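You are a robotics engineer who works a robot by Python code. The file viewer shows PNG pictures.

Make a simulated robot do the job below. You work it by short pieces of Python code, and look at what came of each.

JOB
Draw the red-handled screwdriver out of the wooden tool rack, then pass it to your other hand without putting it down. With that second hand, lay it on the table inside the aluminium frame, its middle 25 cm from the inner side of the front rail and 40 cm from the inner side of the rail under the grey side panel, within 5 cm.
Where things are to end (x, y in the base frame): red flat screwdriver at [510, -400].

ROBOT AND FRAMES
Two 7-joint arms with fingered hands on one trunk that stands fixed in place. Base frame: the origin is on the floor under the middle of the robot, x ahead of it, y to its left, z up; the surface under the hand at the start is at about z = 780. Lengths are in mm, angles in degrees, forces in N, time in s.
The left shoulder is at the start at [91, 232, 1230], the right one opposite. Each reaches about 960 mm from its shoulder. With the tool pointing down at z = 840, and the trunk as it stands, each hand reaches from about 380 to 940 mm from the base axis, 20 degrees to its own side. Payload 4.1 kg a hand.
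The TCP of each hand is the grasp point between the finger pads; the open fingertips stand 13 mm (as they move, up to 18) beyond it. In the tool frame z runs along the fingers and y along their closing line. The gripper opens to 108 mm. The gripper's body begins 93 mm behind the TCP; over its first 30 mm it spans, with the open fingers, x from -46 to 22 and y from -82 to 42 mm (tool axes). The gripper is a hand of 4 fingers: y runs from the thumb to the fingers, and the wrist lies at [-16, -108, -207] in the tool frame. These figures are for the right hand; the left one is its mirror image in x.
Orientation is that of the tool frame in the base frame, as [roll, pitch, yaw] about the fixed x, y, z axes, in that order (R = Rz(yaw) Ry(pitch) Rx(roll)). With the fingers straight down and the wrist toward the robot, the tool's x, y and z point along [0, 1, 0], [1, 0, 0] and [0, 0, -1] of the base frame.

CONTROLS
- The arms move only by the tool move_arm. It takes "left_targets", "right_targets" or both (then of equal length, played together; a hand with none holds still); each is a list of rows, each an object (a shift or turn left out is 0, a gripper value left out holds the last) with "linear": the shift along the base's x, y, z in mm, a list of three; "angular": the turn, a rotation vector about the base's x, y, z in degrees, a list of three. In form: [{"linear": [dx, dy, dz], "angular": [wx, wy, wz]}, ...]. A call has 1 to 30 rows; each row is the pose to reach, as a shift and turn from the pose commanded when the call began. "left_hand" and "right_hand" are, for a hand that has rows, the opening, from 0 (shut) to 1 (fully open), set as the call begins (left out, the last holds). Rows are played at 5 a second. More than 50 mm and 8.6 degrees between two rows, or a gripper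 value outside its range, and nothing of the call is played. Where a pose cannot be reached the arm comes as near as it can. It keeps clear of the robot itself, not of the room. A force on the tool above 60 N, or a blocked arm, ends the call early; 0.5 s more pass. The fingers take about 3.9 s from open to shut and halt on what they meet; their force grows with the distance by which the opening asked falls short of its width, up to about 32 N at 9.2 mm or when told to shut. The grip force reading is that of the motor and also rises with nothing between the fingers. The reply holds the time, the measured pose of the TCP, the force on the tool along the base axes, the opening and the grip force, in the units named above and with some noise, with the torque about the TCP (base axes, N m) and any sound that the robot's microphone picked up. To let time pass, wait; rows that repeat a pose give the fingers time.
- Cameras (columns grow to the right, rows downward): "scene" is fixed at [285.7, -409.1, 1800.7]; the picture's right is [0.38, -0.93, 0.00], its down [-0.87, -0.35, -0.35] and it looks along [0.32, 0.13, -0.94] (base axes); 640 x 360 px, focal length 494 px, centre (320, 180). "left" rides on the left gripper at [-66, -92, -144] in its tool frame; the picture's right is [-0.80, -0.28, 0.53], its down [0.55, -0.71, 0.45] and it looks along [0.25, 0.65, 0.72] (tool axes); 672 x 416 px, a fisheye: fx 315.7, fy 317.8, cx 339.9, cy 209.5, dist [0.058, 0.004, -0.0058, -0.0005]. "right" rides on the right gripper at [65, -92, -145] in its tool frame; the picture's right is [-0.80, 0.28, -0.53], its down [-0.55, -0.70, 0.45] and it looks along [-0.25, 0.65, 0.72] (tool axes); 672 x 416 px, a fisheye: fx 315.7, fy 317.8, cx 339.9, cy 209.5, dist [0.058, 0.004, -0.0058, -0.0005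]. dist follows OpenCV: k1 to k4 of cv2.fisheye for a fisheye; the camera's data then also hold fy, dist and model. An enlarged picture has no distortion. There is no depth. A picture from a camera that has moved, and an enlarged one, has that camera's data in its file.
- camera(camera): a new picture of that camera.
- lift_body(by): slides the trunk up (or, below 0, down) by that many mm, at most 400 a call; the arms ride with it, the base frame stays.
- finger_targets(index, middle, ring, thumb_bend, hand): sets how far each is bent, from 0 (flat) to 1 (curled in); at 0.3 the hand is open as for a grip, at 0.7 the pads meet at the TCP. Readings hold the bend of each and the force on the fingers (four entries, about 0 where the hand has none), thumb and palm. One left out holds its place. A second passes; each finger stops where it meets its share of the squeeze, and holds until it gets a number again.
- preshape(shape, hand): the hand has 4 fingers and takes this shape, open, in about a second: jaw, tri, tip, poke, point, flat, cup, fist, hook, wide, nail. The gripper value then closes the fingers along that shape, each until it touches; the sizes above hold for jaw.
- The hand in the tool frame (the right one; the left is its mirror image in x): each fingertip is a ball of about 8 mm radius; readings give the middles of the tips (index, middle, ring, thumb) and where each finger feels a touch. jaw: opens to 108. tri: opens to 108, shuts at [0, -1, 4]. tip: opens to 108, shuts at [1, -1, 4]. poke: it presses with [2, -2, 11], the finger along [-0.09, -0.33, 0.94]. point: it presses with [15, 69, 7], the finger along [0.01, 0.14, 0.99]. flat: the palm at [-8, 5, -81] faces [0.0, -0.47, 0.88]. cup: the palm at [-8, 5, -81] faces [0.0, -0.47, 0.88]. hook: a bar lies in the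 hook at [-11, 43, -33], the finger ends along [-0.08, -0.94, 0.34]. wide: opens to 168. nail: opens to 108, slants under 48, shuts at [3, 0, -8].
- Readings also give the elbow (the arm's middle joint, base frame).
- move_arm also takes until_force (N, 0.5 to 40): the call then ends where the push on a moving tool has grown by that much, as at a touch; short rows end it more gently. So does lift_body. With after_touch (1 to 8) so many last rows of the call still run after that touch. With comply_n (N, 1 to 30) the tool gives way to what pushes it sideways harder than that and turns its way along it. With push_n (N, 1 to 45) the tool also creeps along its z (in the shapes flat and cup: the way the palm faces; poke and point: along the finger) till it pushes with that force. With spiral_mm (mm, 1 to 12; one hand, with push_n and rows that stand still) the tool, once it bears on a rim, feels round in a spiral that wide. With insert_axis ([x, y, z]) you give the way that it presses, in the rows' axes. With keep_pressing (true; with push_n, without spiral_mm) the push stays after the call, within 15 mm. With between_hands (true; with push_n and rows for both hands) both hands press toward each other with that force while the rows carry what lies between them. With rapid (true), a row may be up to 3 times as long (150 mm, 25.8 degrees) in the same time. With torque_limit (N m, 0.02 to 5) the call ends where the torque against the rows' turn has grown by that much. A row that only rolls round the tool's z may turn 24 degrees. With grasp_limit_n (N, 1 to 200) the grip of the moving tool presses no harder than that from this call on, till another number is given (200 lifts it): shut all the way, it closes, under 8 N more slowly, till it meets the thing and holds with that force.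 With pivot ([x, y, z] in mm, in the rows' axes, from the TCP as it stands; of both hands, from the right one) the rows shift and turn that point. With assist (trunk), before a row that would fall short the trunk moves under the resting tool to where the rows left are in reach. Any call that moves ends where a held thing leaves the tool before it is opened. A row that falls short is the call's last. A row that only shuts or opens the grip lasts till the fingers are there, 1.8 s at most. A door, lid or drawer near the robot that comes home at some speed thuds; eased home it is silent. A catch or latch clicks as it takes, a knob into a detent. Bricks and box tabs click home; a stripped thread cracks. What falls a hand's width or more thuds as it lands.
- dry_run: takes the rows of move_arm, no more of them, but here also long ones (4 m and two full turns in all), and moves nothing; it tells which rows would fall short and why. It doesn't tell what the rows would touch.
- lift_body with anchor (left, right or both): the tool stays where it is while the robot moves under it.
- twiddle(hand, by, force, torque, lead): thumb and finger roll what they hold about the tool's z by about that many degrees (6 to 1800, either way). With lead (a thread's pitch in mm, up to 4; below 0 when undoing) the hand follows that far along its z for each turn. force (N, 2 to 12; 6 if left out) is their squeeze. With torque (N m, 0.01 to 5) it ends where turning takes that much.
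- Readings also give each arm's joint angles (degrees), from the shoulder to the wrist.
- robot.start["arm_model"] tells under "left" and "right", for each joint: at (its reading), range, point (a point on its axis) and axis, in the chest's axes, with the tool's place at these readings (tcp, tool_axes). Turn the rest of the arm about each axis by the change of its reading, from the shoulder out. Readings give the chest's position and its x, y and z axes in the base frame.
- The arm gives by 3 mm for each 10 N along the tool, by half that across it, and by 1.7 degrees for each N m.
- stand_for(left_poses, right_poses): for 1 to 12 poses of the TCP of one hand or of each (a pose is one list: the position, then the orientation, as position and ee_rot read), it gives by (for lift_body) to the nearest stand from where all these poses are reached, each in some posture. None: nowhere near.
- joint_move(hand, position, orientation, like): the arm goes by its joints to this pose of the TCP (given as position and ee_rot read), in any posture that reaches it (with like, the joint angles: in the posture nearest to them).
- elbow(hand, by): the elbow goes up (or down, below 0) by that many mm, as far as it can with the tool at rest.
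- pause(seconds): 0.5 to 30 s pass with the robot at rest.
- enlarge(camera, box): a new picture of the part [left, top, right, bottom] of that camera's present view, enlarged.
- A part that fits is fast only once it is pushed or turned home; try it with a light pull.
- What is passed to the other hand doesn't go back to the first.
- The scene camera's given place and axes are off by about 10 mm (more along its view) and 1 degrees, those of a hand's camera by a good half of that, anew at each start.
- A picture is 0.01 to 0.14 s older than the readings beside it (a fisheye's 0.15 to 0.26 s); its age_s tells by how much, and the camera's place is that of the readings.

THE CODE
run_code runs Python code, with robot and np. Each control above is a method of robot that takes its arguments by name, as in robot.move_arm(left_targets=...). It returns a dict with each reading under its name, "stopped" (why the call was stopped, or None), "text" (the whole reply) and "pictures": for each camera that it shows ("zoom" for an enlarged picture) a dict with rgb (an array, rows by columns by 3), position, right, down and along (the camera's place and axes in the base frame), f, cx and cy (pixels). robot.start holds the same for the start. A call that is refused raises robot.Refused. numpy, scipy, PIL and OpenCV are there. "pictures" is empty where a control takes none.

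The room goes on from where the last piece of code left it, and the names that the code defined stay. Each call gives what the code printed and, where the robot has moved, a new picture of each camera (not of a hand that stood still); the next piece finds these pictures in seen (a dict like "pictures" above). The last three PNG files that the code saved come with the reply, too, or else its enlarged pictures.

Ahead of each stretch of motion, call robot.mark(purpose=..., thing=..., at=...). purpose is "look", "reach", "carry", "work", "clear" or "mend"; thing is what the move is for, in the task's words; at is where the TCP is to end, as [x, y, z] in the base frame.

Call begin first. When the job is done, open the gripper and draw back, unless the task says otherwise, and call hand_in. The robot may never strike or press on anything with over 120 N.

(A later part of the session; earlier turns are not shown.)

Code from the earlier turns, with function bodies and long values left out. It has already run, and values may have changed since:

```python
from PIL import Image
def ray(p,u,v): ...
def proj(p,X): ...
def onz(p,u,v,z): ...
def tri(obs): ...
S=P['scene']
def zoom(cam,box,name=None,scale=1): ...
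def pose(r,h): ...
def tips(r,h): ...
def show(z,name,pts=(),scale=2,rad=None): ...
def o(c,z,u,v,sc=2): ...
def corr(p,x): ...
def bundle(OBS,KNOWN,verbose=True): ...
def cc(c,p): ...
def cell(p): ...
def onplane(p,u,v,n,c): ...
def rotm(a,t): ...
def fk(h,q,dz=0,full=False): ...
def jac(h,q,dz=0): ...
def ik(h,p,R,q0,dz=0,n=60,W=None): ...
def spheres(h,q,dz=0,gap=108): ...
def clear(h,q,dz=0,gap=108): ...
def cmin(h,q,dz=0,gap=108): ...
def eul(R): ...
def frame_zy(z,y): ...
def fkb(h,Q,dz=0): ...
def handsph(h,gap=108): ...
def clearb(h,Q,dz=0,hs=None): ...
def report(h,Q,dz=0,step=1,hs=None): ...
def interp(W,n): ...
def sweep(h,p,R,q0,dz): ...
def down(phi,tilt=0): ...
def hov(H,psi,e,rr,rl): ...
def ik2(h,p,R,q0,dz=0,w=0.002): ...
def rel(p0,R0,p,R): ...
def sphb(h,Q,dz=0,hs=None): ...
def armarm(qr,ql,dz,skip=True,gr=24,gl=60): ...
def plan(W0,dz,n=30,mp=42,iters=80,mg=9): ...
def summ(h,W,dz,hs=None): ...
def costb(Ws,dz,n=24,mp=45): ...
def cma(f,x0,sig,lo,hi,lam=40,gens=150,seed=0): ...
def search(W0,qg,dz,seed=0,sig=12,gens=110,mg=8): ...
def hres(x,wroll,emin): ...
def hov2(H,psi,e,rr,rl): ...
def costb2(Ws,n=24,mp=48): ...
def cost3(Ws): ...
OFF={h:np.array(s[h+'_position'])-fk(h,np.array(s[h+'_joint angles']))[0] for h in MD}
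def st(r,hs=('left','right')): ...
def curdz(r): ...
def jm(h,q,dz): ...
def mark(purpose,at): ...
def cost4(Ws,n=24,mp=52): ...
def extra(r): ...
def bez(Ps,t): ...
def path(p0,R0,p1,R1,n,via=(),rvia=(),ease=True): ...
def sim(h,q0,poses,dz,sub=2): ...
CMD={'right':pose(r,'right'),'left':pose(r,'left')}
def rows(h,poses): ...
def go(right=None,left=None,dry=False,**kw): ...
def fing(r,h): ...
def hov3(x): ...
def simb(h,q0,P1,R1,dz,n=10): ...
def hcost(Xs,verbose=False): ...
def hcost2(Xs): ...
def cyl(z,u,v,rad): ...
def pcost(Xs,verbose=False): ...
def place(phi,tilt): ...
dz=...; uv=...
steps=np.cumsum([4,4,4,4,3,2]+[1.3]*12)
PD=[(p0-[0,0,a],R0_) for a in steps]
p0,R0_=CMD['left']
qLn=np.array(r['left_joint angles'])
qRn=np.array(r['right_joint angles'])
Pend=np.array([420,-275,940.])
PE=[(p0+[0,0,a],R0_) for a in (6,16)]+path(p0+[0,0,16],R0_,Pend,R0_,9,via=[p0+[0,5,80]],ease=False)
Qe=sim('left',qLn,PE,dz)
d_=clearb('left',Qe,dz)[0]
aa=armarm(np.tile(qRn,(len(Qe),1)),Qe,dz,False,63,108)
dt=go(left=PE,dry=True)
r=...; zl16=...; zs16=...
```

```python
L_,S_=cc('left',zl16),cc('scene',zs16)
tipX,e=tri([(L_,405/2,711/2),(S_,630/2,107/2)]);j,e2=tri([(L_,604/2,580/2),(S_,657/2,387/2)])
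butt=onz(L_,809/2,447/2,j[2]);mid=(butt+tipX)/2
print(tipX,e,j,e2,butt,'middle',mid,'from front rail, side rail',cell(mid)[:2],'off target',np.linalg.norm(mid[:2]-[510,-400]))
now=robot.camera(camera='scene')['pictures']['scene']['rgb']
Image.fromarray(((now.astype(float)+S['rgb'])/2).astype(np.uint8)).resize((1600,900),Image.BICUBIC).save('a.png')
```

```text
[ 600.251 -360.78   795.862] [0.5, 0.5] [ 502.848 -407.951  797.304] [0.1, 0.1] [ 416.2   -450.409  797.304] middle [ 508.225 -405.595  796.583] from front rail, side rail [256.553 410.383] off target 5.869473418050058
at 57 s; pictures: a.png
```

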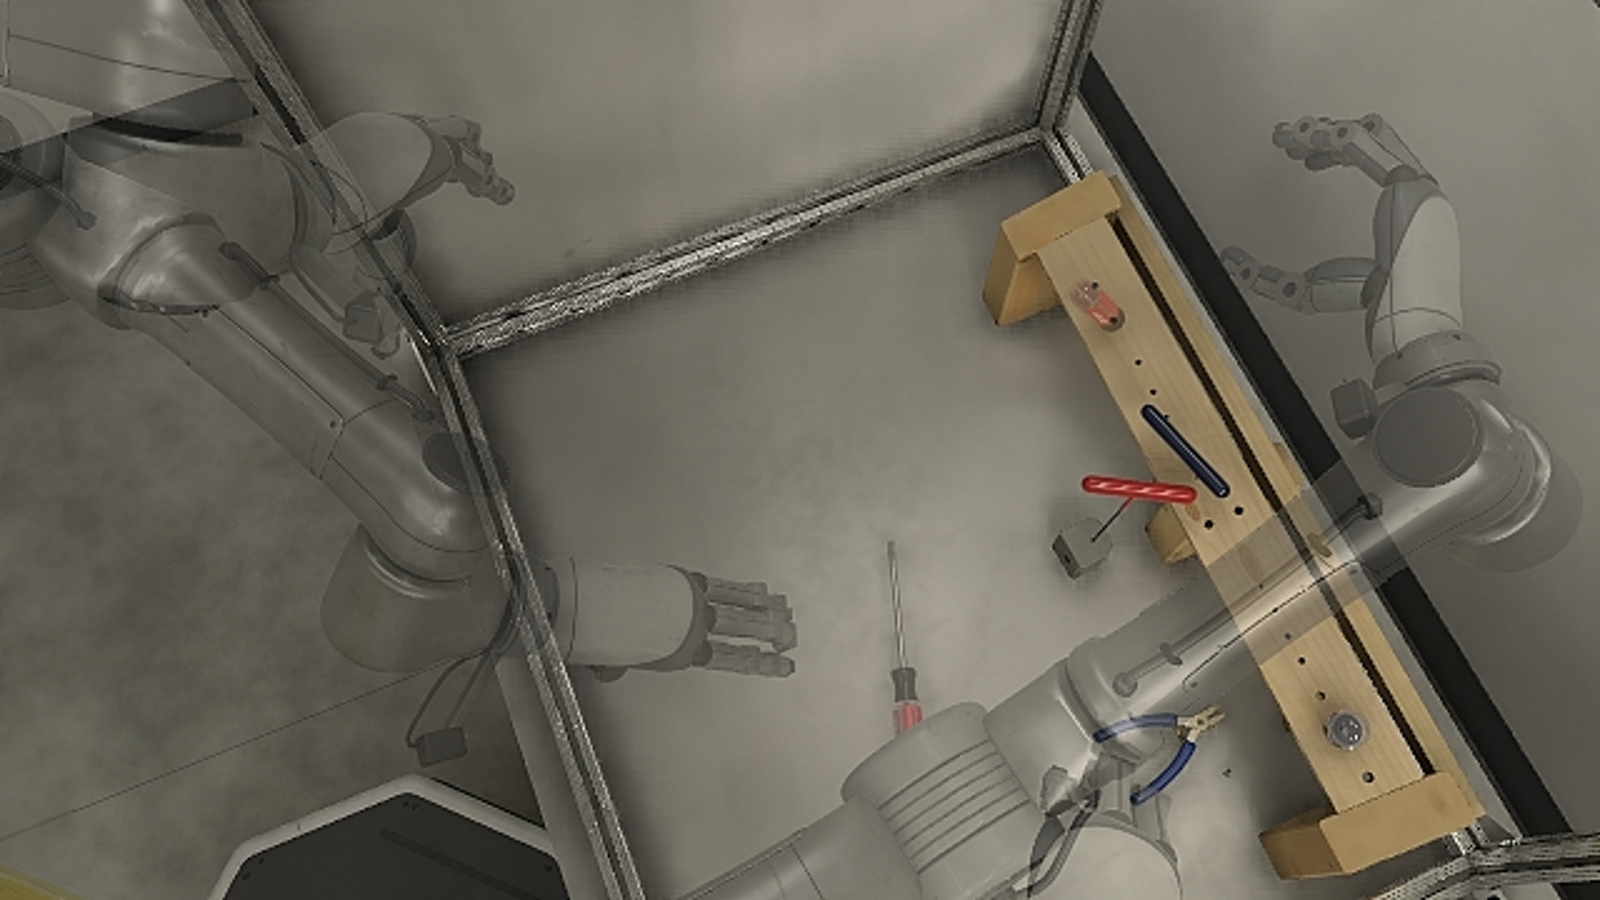

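Request:
hand_in()

```text
Handed in.
```

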